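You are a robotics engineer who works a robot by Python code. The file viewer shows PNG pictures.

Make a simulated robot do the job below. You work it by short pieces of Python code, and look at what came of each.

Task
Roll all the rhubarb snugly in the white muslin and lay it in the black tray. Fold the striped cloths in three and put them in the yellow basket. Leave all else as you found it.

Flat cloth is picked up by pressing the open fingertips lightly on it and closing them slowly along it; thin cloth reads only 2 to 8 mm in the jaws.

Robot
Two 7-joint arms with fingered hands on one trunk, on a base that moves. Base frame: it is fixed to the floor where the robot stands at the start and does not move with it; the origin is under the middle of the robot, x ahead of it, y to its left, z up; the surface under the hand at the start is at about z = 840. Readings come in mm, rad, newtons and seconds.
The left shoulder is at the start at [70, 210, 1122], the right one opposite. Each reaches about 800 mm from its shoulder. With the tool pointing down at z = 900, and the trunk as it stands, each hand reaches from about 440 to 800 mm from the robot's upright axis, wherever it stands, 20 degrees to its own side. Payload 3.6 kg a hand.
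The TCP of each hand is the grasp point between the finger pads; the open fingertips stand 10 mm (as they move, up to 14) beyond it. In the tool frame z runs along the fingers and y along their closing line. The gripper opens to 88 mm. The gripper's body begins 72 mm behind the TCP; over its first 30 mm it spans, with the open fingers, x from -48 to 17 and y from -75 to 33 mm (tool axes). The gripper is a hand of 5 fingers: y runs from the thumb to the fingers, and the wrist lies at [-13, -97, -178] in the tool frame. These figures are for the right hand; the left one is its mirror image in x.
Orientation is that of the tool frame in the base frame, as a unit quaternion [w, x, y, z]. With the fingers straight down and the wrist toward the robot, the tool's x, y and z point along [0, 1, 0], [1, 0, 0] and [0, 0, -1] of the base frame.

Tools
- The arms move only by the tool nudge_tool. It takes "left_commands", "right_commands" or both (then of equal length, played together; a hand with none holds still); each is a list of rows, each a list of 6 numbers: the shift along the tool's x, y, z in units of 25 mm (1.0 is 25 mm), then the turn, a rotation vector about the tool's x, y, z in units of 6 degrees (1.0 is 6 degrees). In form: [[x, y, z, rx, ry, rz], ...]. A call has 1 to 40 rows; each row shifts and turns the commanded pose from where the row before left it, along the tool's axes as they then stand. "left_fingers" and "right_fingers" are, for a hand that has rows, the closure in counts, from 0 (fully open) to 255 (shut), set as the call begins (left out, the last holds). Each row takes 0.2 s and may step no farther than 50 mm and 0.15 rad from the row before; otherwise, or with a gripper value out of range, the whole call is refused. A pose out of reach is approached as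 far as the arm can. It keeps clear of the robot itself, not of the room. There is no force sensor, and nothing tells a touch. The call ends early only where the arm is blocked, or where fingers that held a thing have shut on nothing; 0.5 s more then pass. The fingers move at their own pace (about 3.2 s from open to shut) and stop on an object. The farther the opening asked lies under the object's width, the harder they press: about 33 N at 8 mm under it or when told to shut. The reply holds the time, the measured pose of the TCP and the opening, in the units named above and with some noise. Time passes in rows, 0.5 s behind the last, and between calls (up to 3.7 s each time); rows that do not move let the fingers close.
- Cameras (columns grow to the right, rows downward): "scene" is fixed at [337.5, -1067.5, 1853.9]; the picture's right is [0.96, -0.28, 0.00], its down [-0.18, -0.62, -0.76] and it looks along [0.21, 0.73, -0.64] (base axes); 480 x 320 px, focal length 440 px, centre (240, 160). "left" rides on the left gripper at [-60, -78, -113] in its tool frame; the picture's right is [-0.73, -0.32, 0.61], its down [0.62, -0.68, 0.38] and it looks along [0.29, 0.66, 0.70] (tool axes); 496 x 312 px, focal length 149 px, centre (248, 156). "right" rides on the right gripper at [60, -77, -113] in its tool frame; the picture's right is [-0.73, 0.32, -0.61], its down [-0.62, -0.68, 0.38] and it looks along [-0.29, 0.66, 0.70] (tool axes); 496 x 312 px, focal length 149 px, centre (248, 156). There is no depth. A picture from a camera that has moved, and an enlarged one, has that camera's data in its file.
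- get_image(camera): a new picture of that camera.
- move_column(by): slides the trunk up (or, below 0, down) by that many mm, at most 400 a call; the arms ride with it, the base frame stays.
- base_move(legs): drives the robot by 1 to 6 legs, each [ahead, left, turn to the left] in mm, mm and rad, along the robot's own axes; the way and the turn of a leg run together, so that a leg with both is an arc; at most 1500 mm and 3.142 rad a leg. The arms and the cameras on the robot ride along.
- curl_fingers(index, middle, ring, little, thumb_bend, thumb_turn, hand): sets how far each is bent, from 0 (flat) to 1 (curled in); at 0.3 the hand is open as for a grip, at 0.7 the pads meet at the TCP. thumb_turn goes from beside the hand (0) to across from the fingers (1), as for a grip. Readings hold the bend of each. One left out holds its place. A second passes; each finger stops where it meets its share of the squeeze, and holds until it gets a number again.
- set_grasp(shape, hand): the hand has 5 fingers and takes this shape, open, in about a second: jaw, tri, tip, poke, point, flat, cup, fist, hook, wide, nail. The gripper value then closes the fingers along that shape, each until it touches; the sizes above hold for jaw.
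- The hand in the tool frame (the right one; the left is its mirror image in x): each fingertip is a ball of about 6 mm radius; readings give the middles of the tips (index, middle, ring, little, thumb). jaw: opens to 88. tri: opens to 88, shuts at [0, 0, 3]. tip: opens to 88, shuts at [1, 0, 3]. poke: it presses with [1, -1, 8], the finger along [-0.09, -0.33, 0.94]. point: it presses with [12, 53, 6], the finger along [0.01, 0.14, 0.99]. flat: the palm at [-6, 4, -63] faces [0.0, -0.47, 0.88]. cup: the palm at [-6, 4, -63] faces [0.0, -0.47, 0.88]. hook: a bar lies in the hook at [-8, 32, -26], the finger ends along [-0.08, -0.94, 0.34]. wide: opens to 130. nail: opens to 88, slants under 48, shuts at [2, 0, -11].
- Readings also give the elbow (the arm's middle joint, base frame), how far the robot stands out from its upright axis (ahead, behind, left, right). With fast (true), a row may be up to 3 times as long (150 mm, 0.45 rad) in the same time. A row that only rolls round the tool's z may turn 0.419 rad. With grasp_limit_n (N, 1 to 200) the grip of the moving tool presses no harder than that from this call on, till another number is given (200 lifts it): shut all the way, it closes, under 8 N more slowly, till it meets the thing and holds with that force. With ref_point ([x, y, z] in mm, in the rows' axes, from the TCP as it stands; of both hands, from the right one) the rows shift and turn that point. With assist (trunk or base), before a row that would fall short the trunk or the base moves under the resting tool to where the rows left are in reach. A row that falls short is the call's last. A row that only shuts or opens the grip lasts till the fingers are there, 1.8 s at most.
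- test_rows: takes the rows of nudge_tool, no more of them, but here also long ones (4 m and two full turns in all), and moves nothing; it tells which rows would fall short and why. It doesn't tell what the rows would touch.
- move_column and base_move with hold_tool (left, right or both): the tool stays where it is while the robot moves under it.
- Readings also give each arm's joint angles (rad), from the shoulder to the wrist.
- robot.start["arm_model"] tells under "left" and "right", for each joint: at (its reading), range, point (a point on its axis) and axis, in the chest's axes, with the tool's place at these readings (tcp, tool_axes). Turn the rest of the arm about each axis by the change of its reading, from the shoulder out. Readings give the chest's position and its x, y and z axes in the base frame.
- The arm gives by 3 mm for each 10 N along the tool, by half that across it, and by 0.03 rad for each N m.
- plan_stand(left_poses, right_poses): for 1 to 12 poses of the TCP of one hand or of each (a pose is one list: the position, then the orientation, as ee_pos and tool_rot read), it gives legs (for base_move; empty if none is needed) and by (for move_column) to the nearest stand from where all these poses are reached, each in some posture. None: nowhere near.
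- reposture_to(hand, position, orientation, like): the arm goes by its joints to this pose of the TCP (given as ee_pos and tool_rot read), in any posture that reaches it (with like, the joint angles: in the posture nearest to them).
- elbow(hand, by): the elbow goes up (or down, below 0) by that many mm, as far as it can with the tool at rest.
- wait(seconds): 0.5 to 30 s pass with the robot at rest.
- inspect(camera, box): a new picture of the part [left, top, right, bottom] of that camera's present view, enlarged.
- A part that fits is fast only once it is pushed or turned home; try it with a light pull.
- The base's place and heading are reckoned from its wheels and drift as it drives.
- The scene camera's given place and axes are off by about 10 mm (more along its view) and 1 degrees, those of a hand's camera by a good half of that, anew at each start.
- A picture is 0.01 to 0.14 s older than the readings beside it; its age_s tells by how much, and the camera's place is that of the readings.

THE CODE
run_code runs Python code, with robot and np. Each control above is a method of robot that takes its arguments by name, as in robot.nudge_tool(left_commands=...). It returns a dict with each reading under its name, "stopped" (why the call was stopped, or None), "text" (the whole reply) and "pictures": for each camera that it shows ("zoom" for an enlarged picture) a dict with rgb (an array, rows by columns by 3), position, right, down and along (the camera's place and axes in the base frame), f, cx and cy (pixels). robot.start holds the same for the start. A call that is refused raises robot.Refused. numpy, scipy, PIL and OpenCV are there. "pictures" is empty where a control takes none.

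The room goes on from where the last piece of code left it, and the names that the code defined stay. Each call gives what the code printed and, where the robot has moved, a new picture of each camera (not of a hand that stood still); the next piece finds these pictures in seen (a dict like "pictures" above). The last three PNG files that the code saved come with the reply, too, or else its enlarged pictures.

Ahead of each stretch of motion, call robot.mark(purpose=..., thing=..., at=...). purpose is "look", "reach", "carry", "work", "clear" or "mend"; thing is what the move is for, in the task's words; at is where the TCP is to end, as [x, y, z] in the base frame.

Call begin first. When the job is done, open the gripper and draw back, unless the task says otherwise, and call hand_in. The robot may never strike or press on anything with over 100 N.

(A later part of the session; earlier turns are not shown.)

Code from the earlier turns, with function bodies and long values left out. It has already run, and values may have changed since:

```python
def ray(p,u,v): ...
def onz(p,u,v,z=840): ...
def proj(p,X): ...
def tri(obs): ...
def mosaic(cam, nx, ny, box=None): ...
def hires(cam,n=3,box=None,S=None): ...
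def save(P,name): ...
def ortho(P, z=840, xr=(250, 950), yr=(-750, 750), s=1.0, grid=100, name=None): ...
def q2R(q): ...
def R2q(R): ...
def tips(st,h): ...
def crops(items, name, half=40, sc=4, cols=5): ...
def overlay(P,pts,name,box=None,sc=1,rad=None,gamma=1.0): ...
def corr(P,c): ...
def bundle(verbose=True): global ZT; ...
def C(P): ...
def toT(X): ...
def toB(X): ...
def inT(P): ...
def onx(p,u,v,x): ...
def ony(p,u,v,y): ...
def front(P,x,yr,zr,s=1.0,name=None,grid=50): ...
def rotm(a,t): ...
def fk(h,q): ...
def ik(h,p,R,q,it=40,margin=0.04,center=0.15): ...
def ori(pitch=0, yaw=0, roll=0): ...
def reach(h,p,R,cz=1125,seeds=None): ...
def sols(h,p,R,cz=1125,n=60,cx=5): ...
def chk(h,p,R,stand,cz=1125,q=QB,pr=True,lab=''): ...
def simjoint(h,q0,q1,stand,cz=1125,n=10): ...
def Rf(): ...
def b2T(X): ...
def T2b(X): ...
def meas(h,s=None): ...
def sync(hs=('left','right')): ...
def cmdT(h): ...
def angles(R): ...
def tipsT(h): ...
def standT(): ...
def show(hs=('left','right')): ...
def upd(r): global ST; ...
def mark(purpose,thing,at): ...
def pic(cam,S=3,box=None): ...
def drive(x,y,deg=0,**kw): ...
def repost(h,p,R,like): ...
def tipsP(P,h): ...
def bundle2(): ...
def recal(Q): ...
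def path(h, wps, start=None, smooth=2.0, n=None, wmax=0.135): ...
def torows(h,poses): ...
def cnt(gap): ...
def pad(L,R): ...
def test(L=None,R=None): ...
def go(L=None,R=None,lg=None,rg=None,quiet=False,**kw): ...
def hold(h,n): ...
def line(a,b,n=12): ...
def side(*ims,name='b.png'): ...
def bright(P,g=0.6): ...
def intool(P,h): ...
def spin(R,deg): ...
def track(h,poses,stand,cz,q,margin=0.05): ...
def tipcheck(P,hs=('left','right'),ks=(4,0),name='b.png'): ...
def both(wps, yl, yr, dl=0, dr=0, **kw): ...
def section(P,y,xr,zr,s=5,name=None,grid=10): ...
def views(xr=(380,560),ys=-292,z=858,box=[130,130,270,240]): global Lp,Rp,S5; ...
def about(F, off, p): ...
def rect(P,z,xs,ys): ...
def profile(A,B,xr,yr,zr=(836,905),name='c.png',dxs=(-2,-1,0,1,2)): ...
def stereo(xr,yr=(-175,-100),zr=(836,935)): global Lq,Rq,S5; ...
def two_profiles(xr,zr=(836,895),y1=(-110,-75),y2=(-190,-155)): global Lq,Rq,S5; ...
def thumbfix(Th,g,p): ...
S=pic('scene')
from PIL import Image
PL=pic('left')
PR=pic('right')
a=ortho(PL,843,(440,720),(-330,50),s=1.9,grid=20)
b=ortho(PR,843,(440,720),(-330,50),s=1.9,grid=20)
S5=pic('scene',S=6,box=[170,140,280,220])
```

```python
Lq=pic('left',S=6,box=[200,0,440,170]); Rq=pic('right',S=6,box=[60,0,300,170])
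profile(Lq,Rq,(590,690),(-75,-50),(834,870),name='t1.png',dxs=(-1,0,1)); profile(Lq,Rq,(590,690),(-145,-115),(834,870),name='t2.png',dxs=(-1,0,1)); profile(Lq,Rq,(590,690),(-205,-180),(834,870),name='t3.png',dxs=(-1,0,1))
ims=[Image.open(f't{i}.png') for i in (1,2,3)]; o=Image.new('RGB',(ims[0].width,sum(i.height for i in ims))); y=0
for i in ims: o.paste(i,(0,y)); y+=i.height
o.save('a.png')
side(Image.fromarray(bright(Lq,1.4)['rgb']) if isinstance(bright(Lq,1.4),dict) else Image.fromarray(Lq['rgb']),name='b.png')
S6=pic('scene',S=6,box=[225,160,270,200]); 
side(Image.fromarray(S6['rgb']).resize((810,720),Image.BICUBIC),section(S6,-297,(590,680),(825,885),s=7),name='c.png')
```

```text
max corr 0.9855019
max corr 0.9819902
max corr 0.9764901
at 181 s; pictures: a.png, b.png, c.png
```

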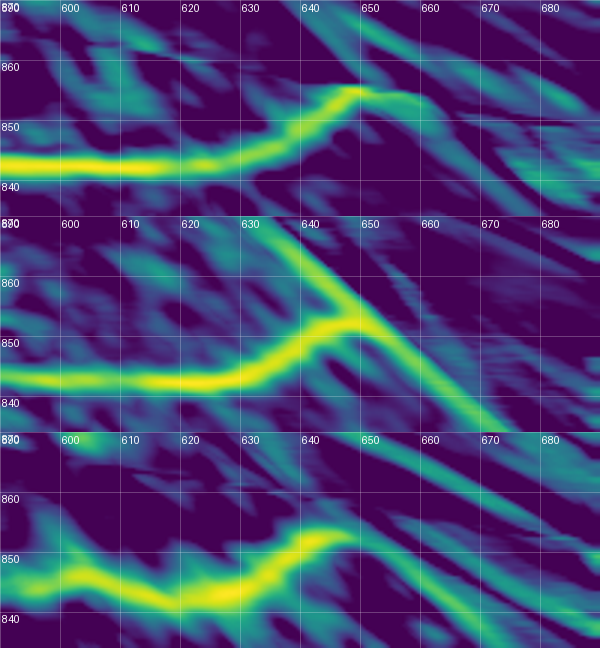

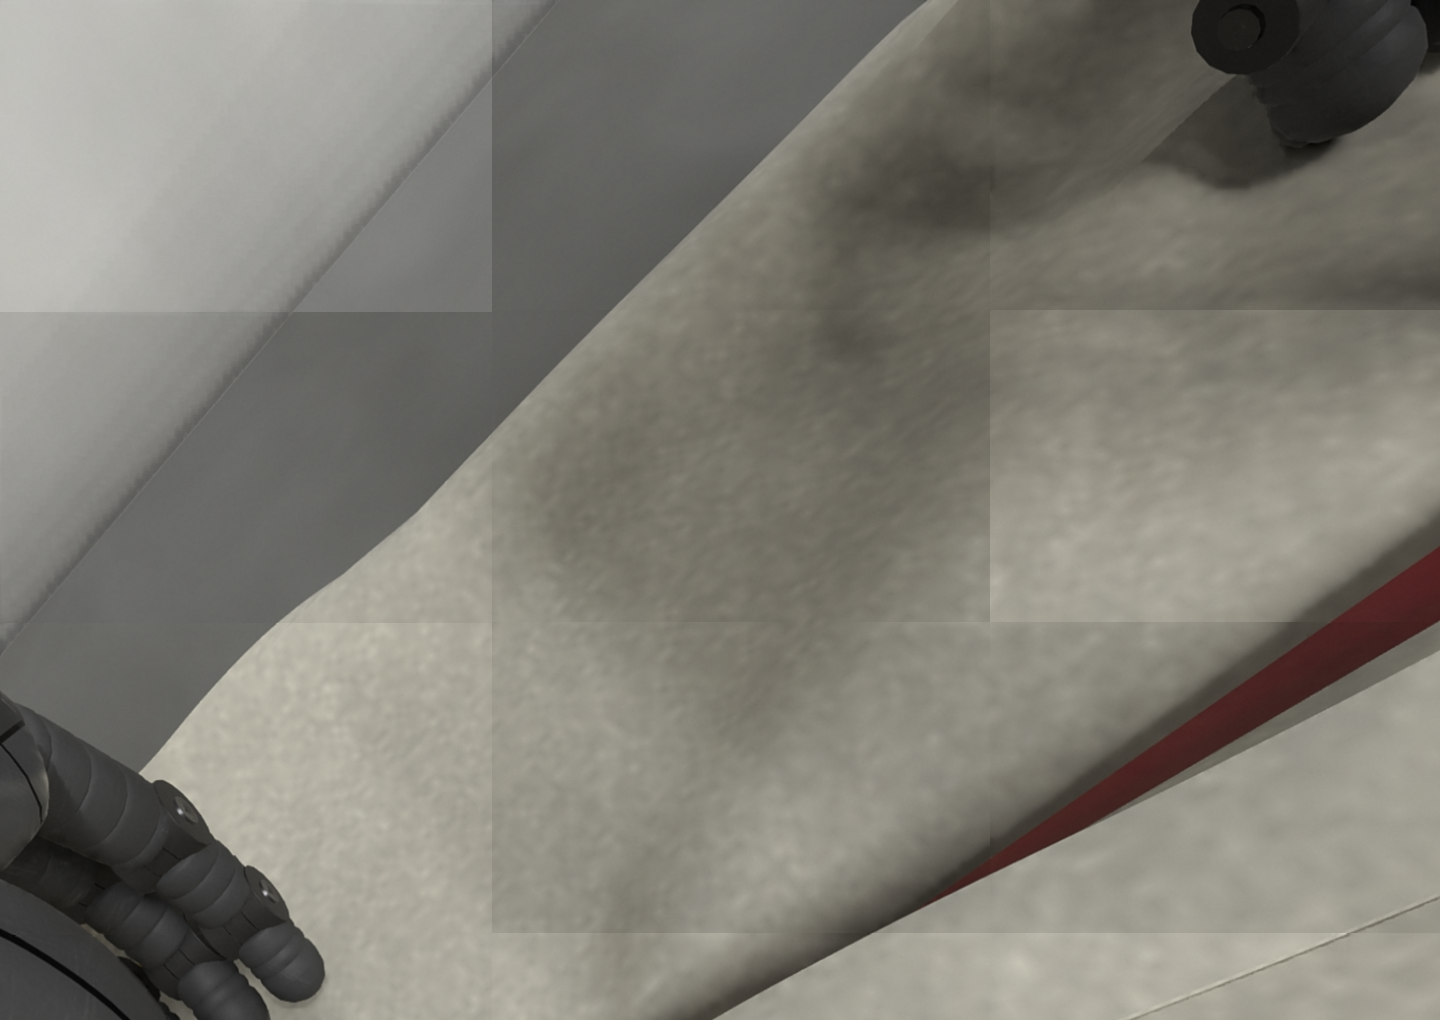

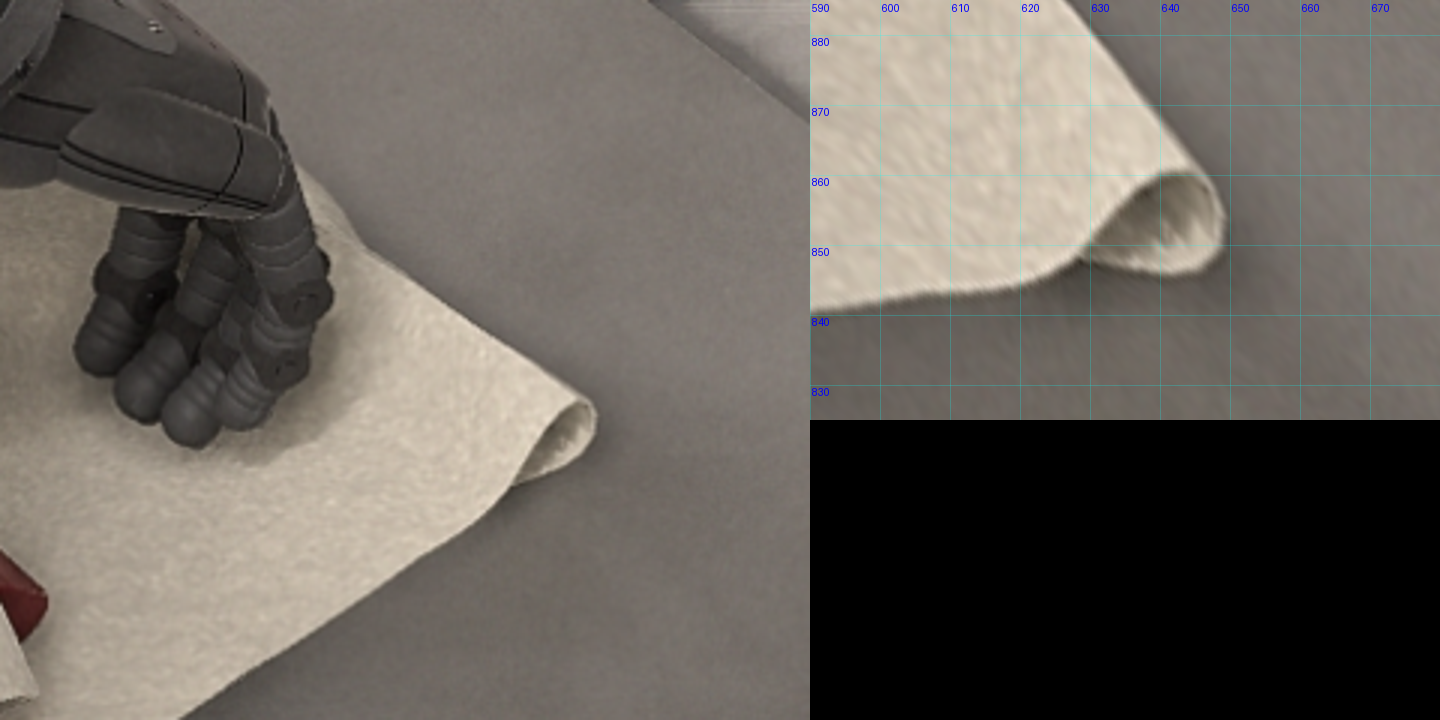

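```python
mark('reach','white muslin',[641,-240,849.5])
L=path('left',[([582,-40,866],ori(-7),14),([641,-45,872],ori(0.5),34),([641,-45,849.6],ori(0.5),12)])
R=path('right',[([577,-224,866],ori(-7),14),([640,-240,872],ori(0.5),34),([640,-240,849.6],ori(0.5),12)],n=len(L))
L,R=pad(L,R)
go(L[:2],R[:2],quiet=True); go(L[2:],R[2:],lg=33,rg=33)
print(tipsT('left').round(1)); print(tipsT('right').round(1))
S6=pic('scene',S=6,box=[205,140,285,210]); 
side(Image.fromarray(S6['rgb']),section(S6,-297,(540,690),(825,925),s=5),name='c.png')
Lq=pic('left',S=4,box=[170,80,370,230]); Rq=pic('right',S=4,box=[126,80,326,230])
side(Image.fromarray(Lq['rgb']),Image.fromarray(Rq['rgb']),name='b.png')
```

```text
left T [642.3 -45.2 850.3] pyr [ 0.6 -0.  -0.1] cmd-meas [-1.3  0.2 -0.7] 0.003 gap 32.2 q [ 1.23  0.04 -1.98  0.48  1.24 -0.53  0.86] elb [ 295.   56. 1159.]
right T [ 642.2 -239.2  848.7] pyr [0.6 0.2 0.4] cmd-meas [-2.2 -0.8  0.9] 0.008 gap 33.1 q [ 1.22  0.06 -1.94  0.49  1.21 -0.54  0.84] elb [ 295. -342. 1157.]
t 183.6 stand [ -60.8 -141.3    0.2] chest z 1274.7 stopped None
[[663.8 -50.1 846.2]
 [663.9 -36.7 847.9]
 [664.8 -22.7 851.1]
 [667.2  -8.8 861.5]
 [618.7 -45.1 847.8]]
[[ 663.9 -234.6  845.5]
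 [ 664.1 -248.2  846.2]
 [ 665.4 -261.8  848.3]
 [ 667.8 -274.6  860.3]
 [ 619.5 -239.2  844.6]]
at 184 s; pictures: scene, right, left, c.png, b.png
```

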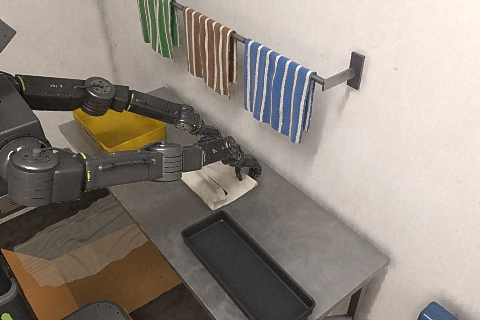

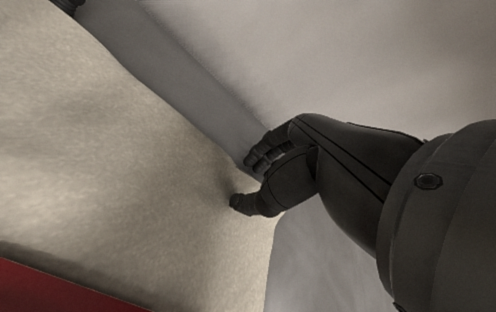

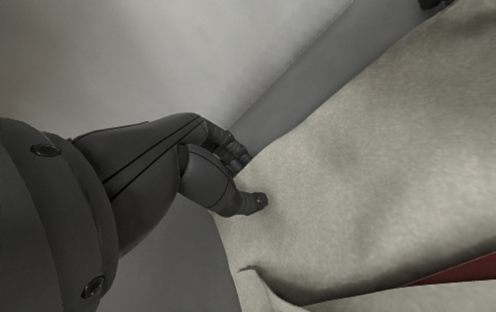

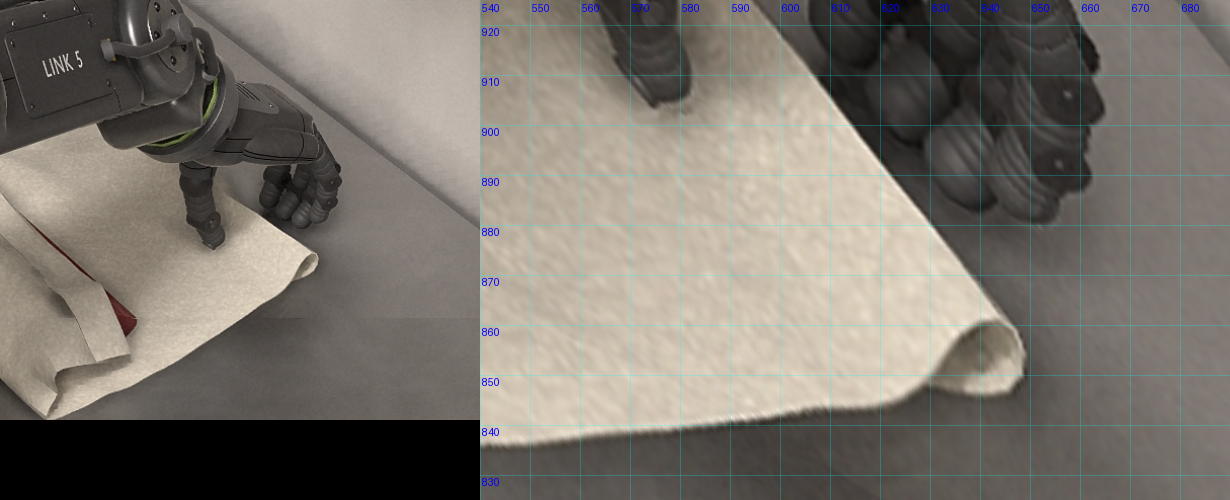

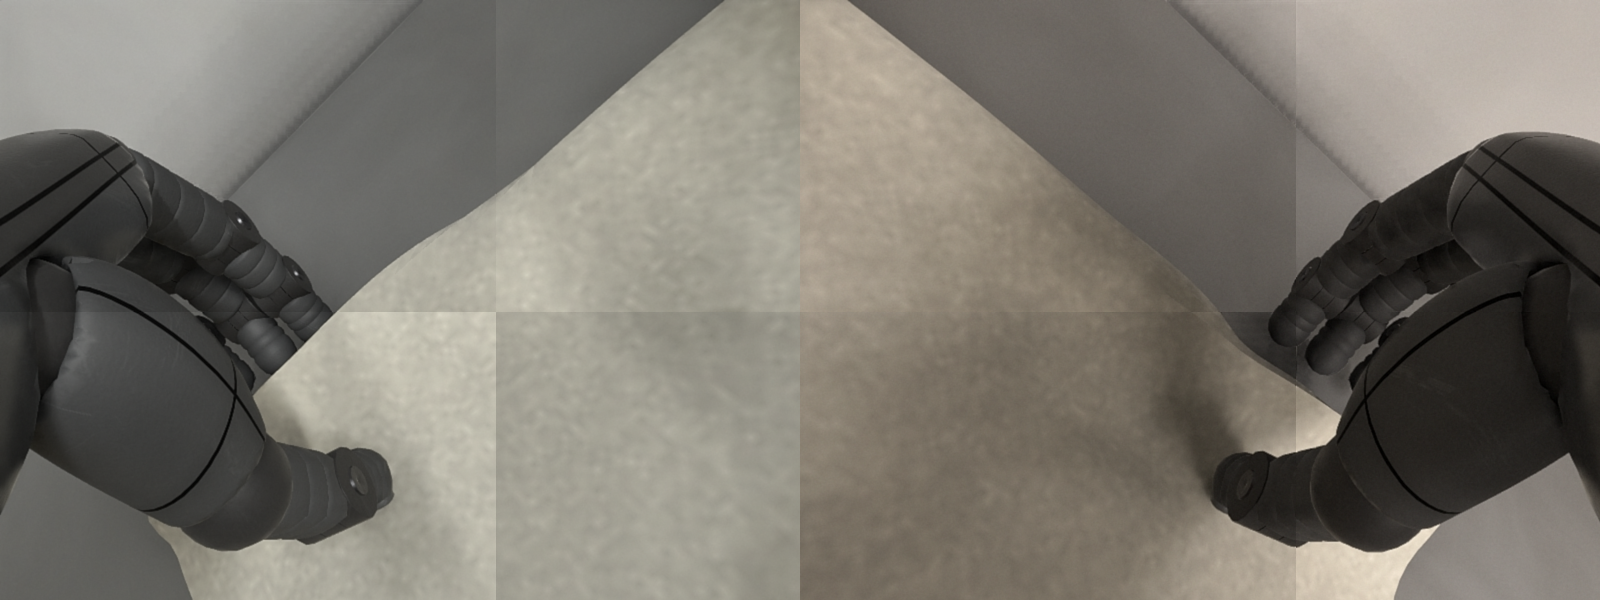

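```python
mark('work','white muslin',[625,-240,890])
L=path('left',[([640,-45,849.3],None,1)],smooth=1,n=7); R=path('right',[([637,-240,850.0],None,1)],smooth=1,n=7)
go(L,R,lg=0,rg=0,grasp_limit_n=14)
print(tipsT('left').round(1)); print(tipsT('right').round(1))
L=path('left',[([630,-45,888],None,14)]); R=path('right',[([627,-240,888],None,14)])
go(L,R)
print(tipsT('left').round(1)); print(tipsT('right').round(1))
S6=pic('scene',S=6,box=[195,130,285,210]); 
side(Image.fromarray(S6['rgb']),section(S6,-297,(540,690),(825,925),s=5),name='c.png')
Lq=pic('left',S=3,box=[170,20,450,230]); Rq=pic('right',S=3,box=[46,20,326,230])
side(Image.fromarray(Lq['rgb']),Image.fromarray(Rq['rgb']),name='b.png')
```

```text
left T [641.1 -45.7 851.1] pyr [ 0.7 -0.1  0. ] cmd-meas [-1.1  0.7 -1.8] 0.003 gap 0.0 q [ 1.24  0.05 -1.99  0.5   1.23 -0.54  0.88] elb [ 295.   59. 1160.]
right T [ 639.2 -238.9  850.1] pyr [0.6 0.2 0.4] cmd-meas [-2.2 -1.1 -0.1] 0.008 gap 0.0 q [ 1.24  0.09 -1.96  0.56  1.17 -0.55  0.91] elb [ 297. -350. 1160.]
t 187.4 stand [ -60.8 -141.3    0.2] chest z 1274.7 stopped None
[[642.8 -50.9 847.9]
 [642.9 -36.5 847.2]
 [638.9 -22.9 850.8]
 [640.7  -9.9 861.5]
 [631.8 -44.  847.6]]
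[[ 643.8 -230.9  846.2]
 [ 639.5 -249.6  846.2]
 [ 638.1 -263.   849.7]
 [ 639.  -274.   860.1]
 [ 634.2 -237.9  846.6]]
left T [630.6 -45.8 888.1] pyr [ 0.7 -0.   0. ] cmd-meas [-0.6  0.8 -0.1] 0.003 gap 0.0 q [ 1.38  0.19 -2.03  0.86  1.07 -0.64  1.13] elb [ 306.  103. 1198.]
right T [ 628.7 -239.7  886.7] pyr [0.6 0.2 0.3] cmd-meas [-1.7 -0.3  1.3] 0.007 gap 0.0 q [ 1.38  0.22 -2.04  0.89  1.06 -0.63  1.14] elb [ 307. -391. 1199.]
t 189.1 stand [ -60.8 -141.3    0.2] chest z 1273.4 stopped None
[[632.4 -51.  884.9]
 [632.5 -36.6 884.2]
 [628.5 -23.  887.8]
 [630.2 -10.  898.5]
 [621.4 -44.  884.6]]
[[ 633.3 -231.7  882.8]
 [ 629.  -250.4  882.8]
 [ 627.6 -263.8  886.4]
 [ 628.5 -274.7  896.7]
 [ 623.7 -238.7  883.2]]
at 189 s; pictures: scene, right, left, c.png, b.png
```

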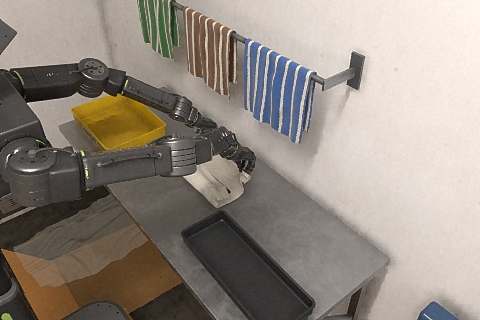

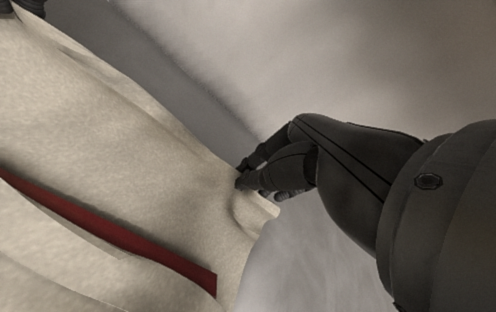

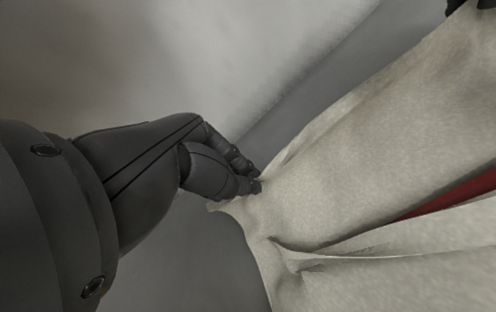

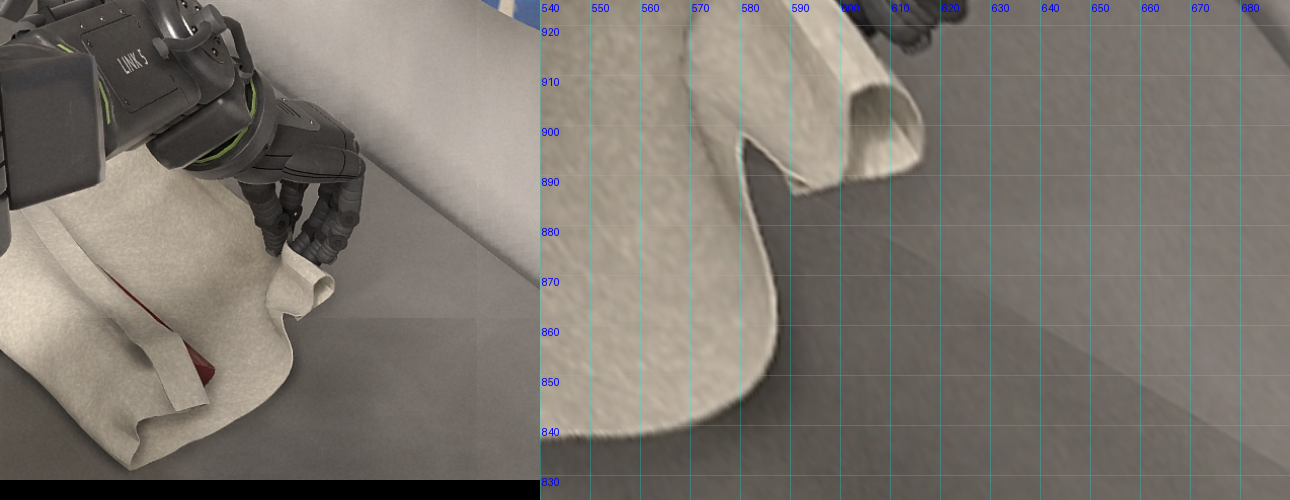

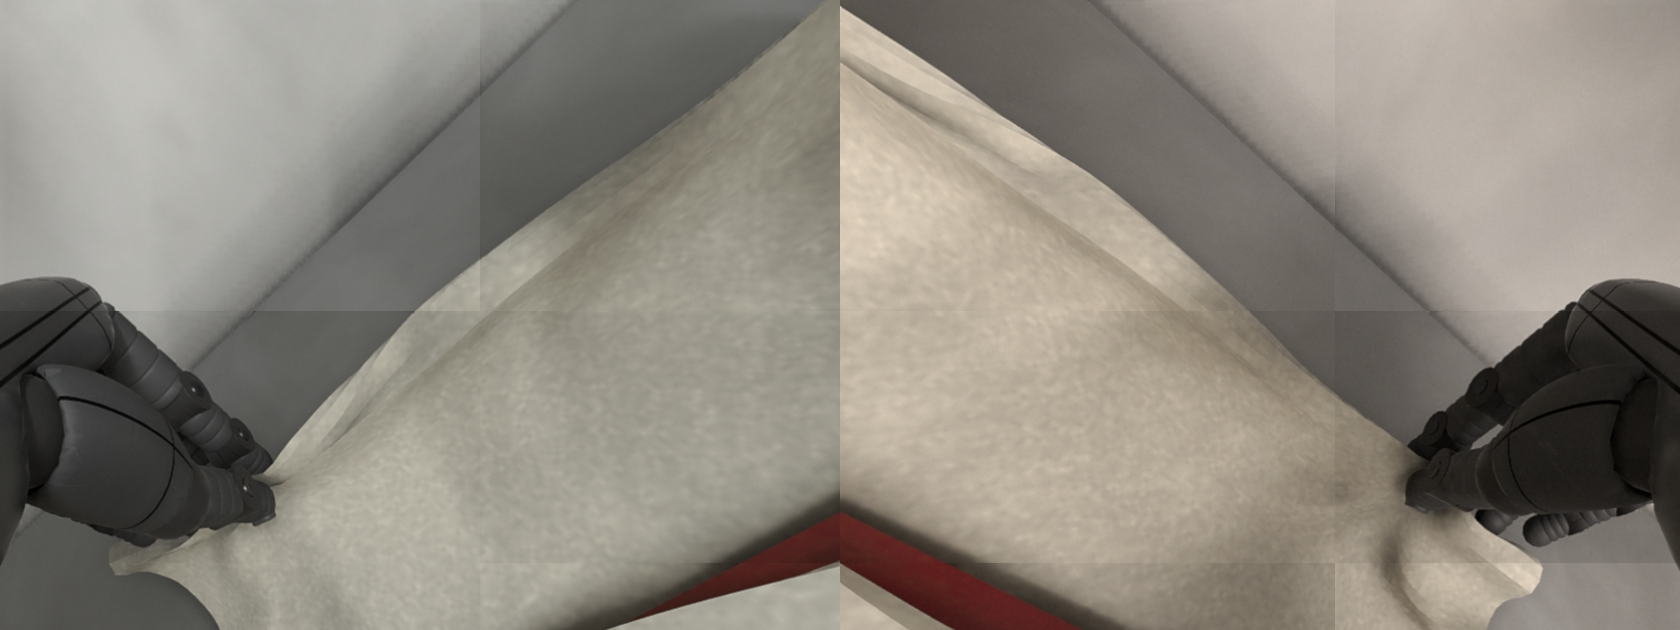

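```python
mark('work','white muslin',[538,-240,958])
def arc(cx,cz,pts):
    return [(cx+r*np.cos(np.radians(a)),cz+r*np.sin(np.radians(a)),p,v) for a,r,p,v in pts]
W=arc(545,845,[(45,93,3,20),(62,97,6,20),(78,104,10,18),(93,114,14,14)])
L,R=both(W,-44,-241,dl=4,dr=0)
test(L,R); go(L,R)
print(tipsT('left').round(1)); print(tipsT('right').round(1))
def look3(xr=(420,600),zr=(836,930),box=[170,125,270,215],ys=-285,y1=(-110,-85),y2=(-200,-175)):
    global Lq,Rq,S6
    Lq=pic('left',S=4); Rq=pic('right',S=4)
    profile(Lq,Rq,xr,y1,zr,name='t1.png',dxs=(-1,0,1)); profile(Lq,Rq,xr,y2,zr,name='t2.png',dxs=(-1,0,1))
    a,b=Image.open('t1.png'),Image.open('t2.png'); o=Image.new('RGB',(a.width,a.height*2)); o.paste(a,(0,0)); o.paste(b,(0,a.height)); o.save('a.png')
    side(Image.fromarray(ortho(Lq,860,xr,(-330,50),s=2,grid=20)),Image.fromarray(ortho(Rq,860,xr,(-330,50),s=2,grid=20)),name='b.png')
    S6=pic('scene',S=6,box=box); side(Image.fromarray(S6['rgb']),section(S6,ys,xr,(820,950),s=4),name='c.png')
look3()
```

```text
TEST 9 rows: every row is in reach
left fingertips at the last pose, as now bent (base frame): [[524.0, 152.0, 957.0], [520.0, 165.0, 956.0], [510.0, 176.0, 959.0], [505.0, 188.0, 969.0], [512.0, 154.0, 953.0]]
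right fingertips at the last pose, as now bent (base frame): [[590.0, -20.0, 955.0], [593.0, -39.0, 954.0], [596.0, -52.0, 957.0], [598.0, -63.0, 967.0], [584.0, -29.0, 953.0]]
left T [543.  -44.8 958.9] pyr [14.1  0.1 -0.2] cmd-meas [ 0.   0.8 -0.1] 0.005 gap 0.0 q [ 1.51  0.52 -2.03  1.7   0.4  -1.01  1.78] elb [ 286.  199. 1244.]
right T [ 539.6 -240.6  957.4] pyr [14.   0.1  0.1] cmd-meas [-0.5 -0.4  1.4] 0.002 gap 0.0 q [ 1.5   0.54 -2.03  1.71  0.39 -1.02  1.77] elb [ 285. -485. 1242.]
t 191.7 stand [ -60.8 -141.3    0.2] chest z 1277.4 stopped None
[[545.4 -50.  956.2]
 [545.7 -35.6 955.5]
 [540.9 -22.  958. ]
 [540.1  -9.  968.8]
 [534.8 -43.1 953.3]]
[[ 545.  -232.6  954.6]
 [ 540.7 -251.3  953.7]
 [ 538.5 -264.7  956.9]
 [ 537.  -275.6  967.2]
 [ 535.6 -239.6  952.8]]
max corr 0.9876662
max corr 0.9487397
at 192 s; pictures: scene, right, left, a.png, b.png, c.png
```

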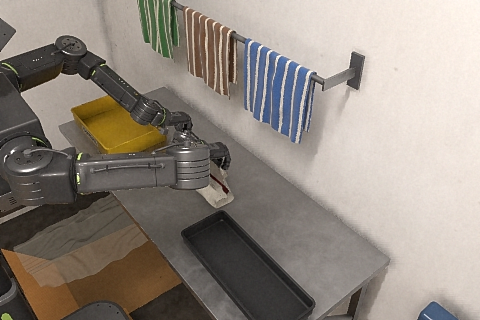

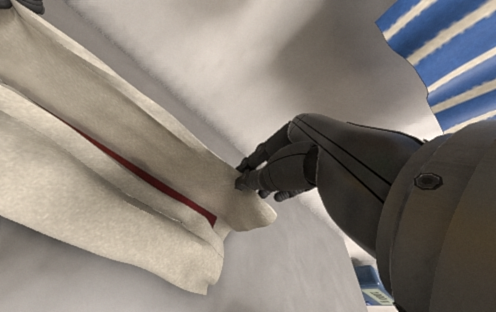

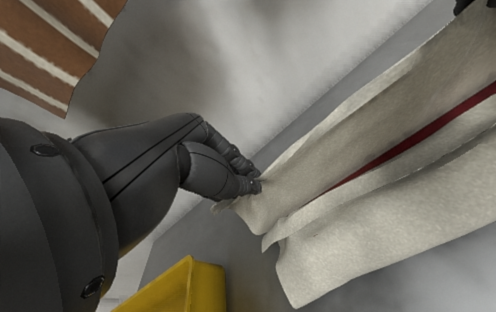

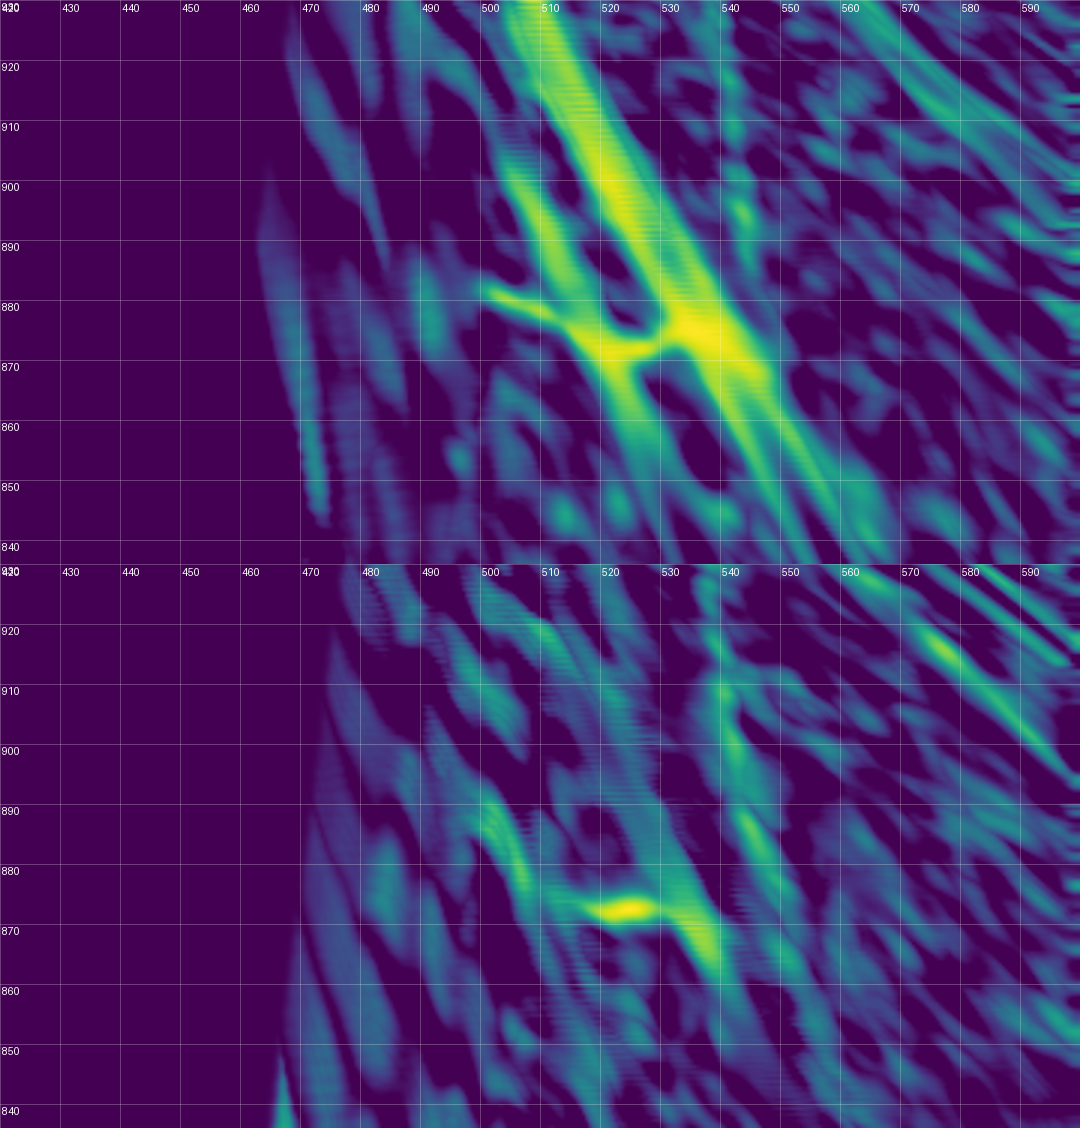

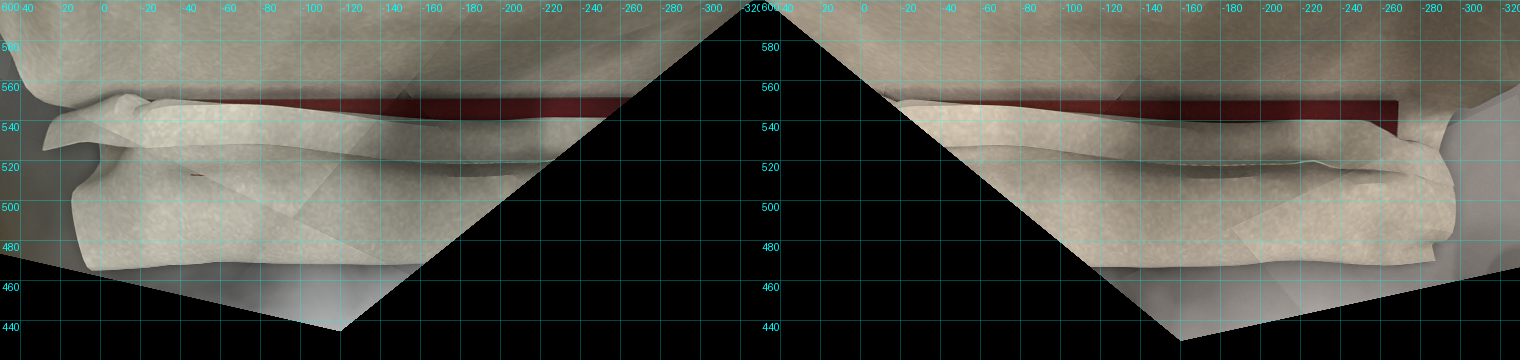

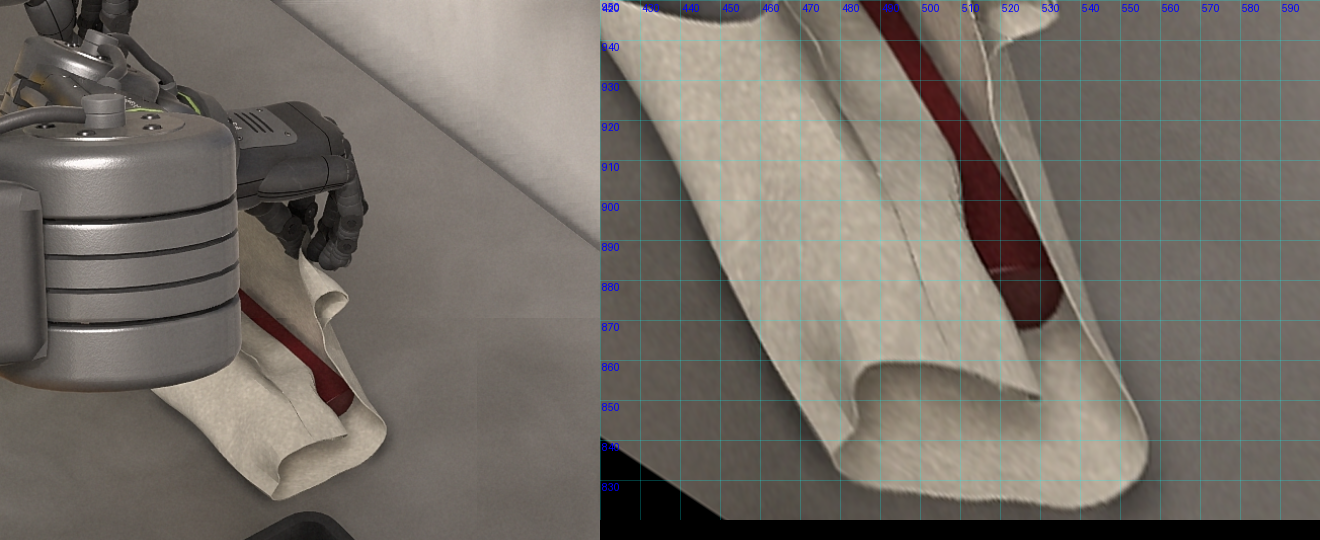

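```python
mark('work','white muslin',[524,-241,985])
L,R=both([(524,985,20,8)],-44,-241,dl=3,dr=0)
go(L,R)
look3(xr=(430,590),zr=(836,915),ys=-270)
```

```text
left T [527.2 -44.5 984.9] pyr [19.9  0.1  0.1] cmd-meas [-0.2  0.5  0.1] 0.003 gap 0.0 q [ 1.54  0.56 -2.04  1.84  0.28 -1.13  1.86] elb [ 280.  211. 1251.]
right T [ 524.3 -240.6  983.7] pyr [20.   0.1 -0. ] cmd-meas [-0.3 -0.4  1.3] 0.002 gap 0.0 q [ 1.54  0.58 -2.04  1.86  0.27 -1.14  1.86] elb [ 279. -498. 1250.]
t 193.4 stand [ -60.8 -141.3    0.2] chest z 1275.4 stopped None
max corr 0.8257779
max corr 0.6621215
at 194 s; pictures: scene, right, left, a.png, b.png, c.png
```

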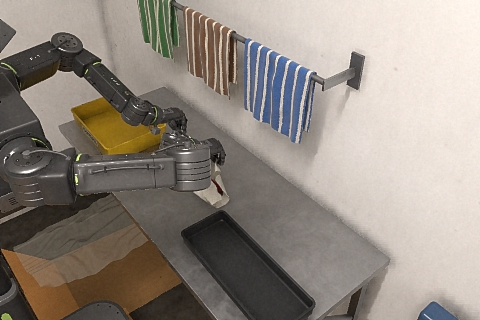

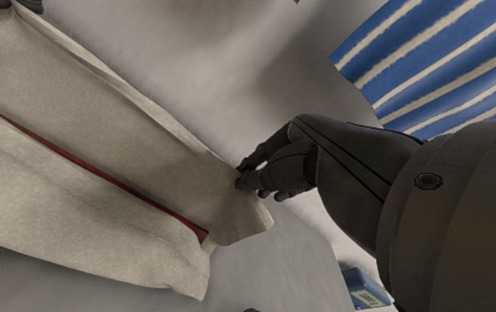

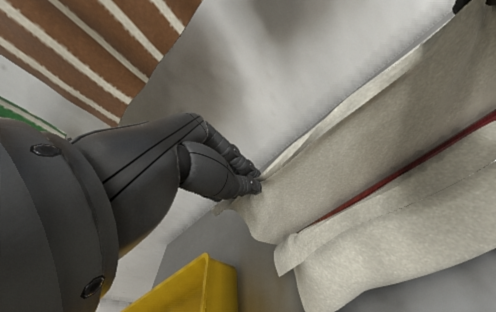

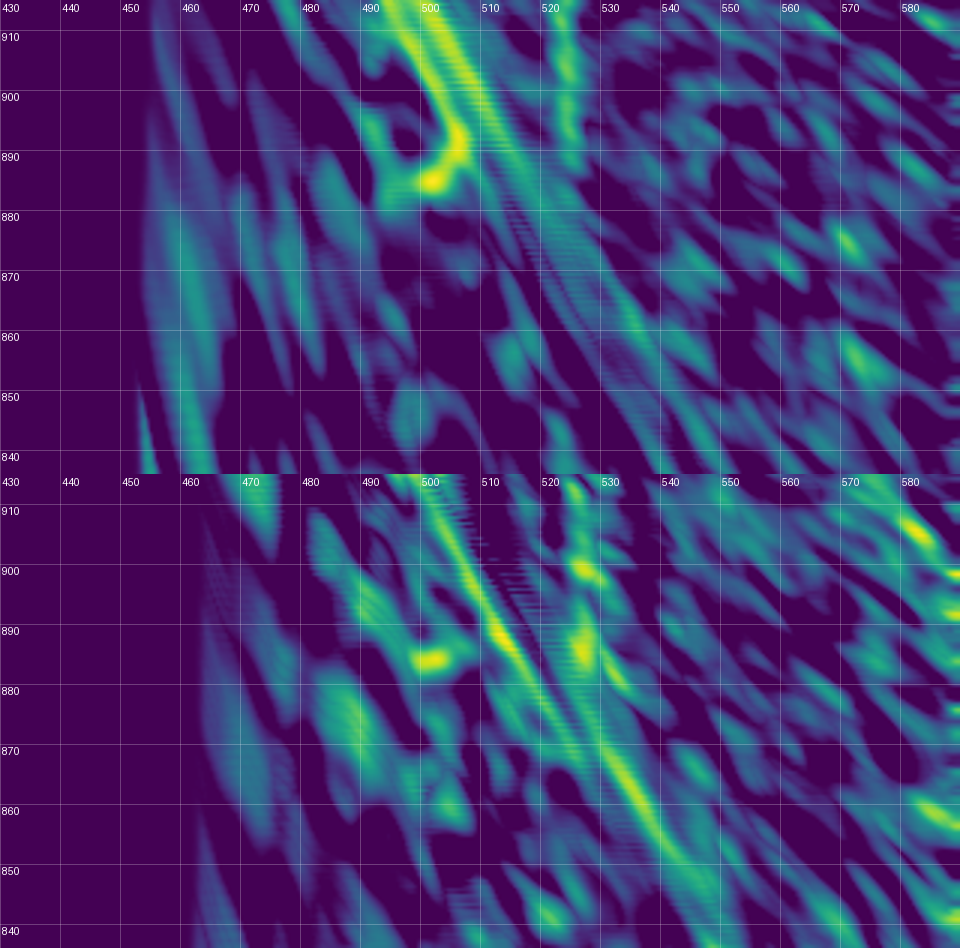

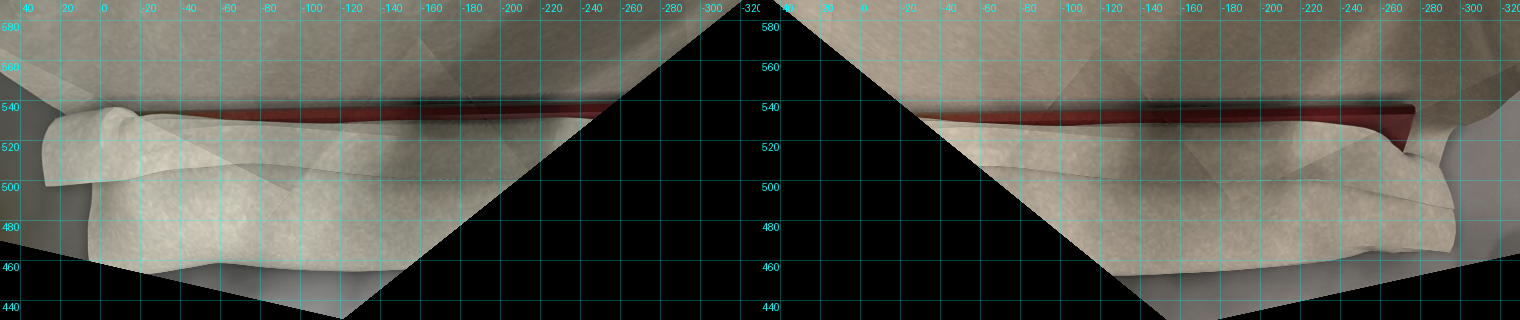

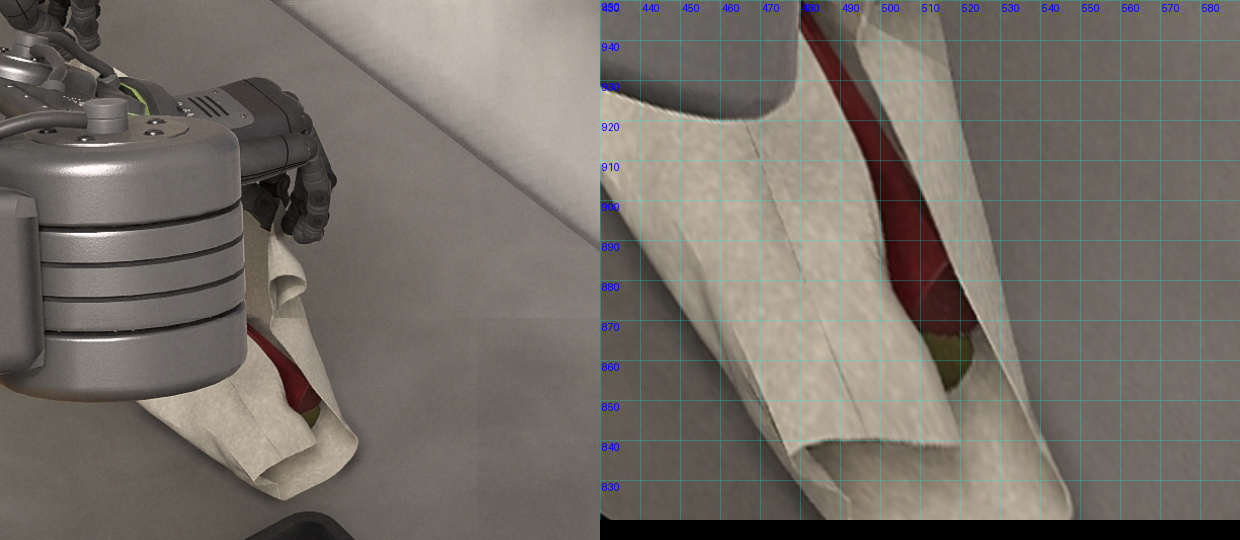

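```python
mark('work','white muslin',[412,-241,900])
W=arc(518,879,[(105,106,24,20),(125,106,28,20),(145,107,32,20),(168,108,35,20)])
L,R=both(W,-44,-241,dl=0,dr=0)
test(L,R); go(L,R)
print(tipsT('left').round(1)); print(tipsT('right').round(1))
look3(xr=(400,560),zr=(836,915),ys=-275,box=[160,135,260,225])
```

```text
TEST 10 rows: every row is in reach
left fingertips at the last pose, as now bent (base frame): [[404.0, 105.0, 900.0], [399.0, 118.0, 899.0], [389.0, 129.0, 900.0], [380.0, 140.0, 910.0], [394.0, 108.0, 894.0]]
right fingertips at the last pose, as now bent (base frame): [[472.0, -65.0, 899.0], [476.0, -84.0, 897.0], [478.0, -97.0, 899.0], [477.0, -109.0, 908.0], [468.0, -73.0, 894.0]]
left T [412.8 -44.2 901.7] pyr [34.8 -0.   0. ] cmd-meas [-0.5  0.2 -0.2] 0.003 gap 0.0 q [ 0.67  0.69 -1.57  2.   -0.6  -1.35  1.72] elb [ 166.  243. 1070.]
right T [ 413.  -240.3  900.3] pyr [34.9  0.   0.3] cmd-meas [-0.6 -0.7  1.2] 0.005 gap 0.0 q [ 0.69  0.7  -1.6   2.   -0.6  -1.36  1.74] elb [ 170. -526. 1074.]
t 196.4 stand [ -60.8 -141.3    0.2] chest z 1273.5 stopped None
[[416.1 -49.4 900. ]
 [416.6 -35.  899.5]
 [411.2 -21.4 900.2]
 [406.7  -8.4 910.1]
 [408.1 -43.6 893.8]]
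[[ 419.  -232.3  899.7]
 [ 415.3 -251.   897.3]
 [ 412.1 -264.4  899.3]
 [ 407.  -275.3  908.4]
 [ 410.9 -239.3  894.6]]
max corr 0.9654493
max corr 0.9413252
at 197 s; pictures: scene, right, left, a.png, b.png, c.png
```

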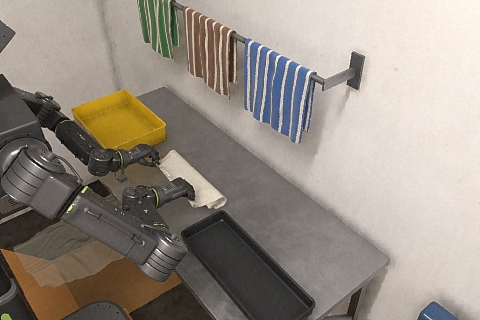

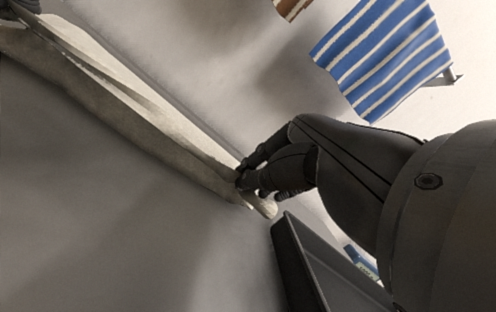

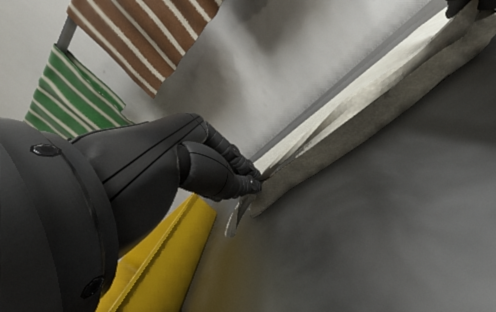

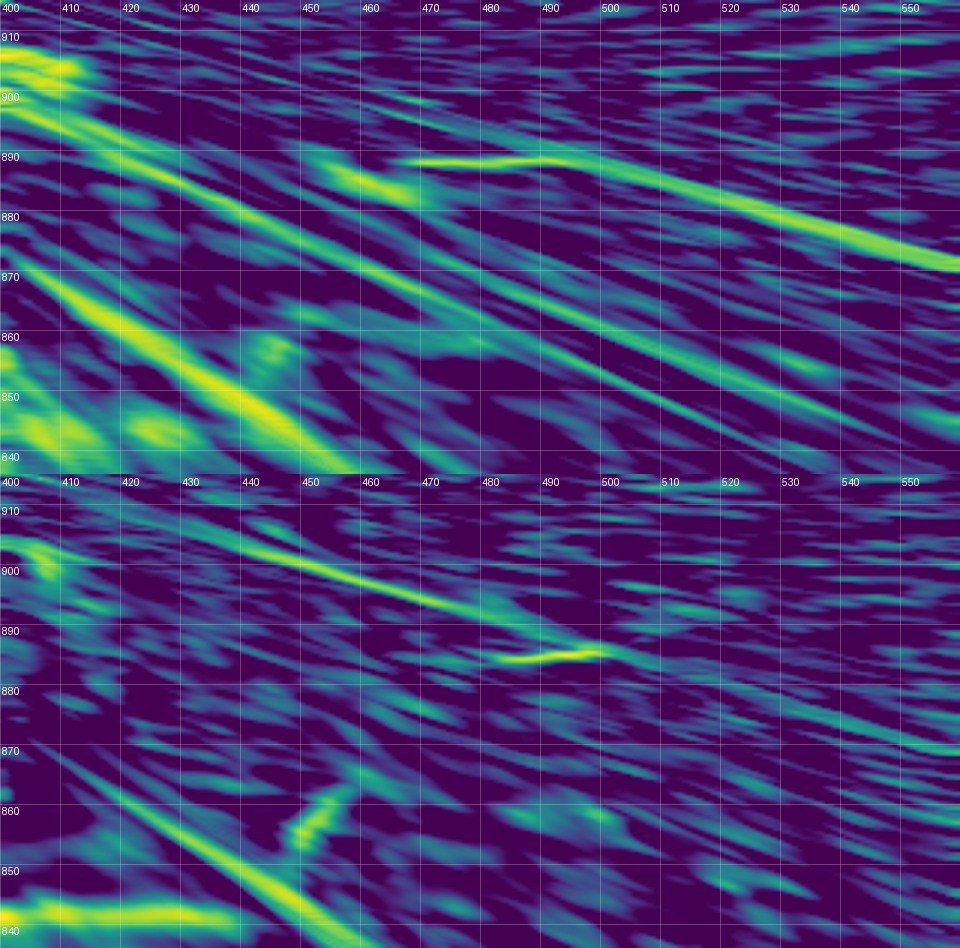

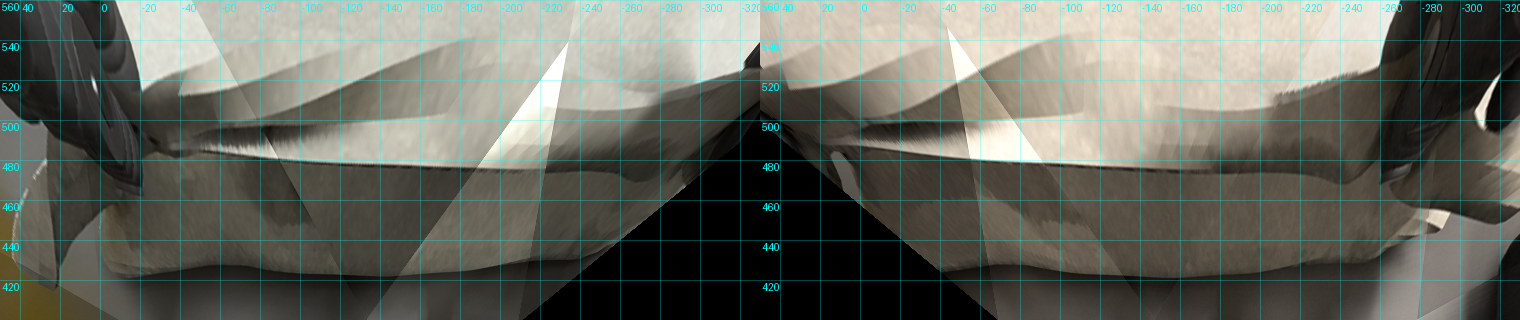

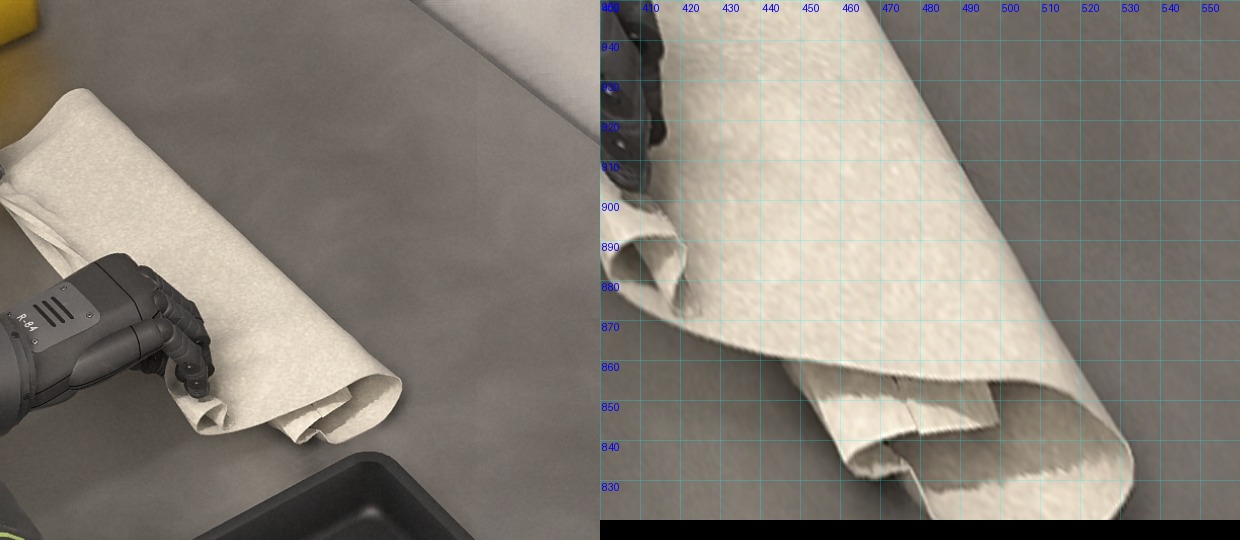

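```python
S7=pic('scene',S=8,box=[140,140,240,220]); Image.fromarray(S7['rgb']).save('a.png')
A=pic('left',S=5,box=[200,0,496,250]); Image.fromarray(A['rgb']).save('b.png')
B=pic('right',S=5,box=[0,0,296,250]); Image.fromarray(B['rgb']).save('c.png')
```

```text
at 197 s; pictures: a.png, b.png, c.png
```

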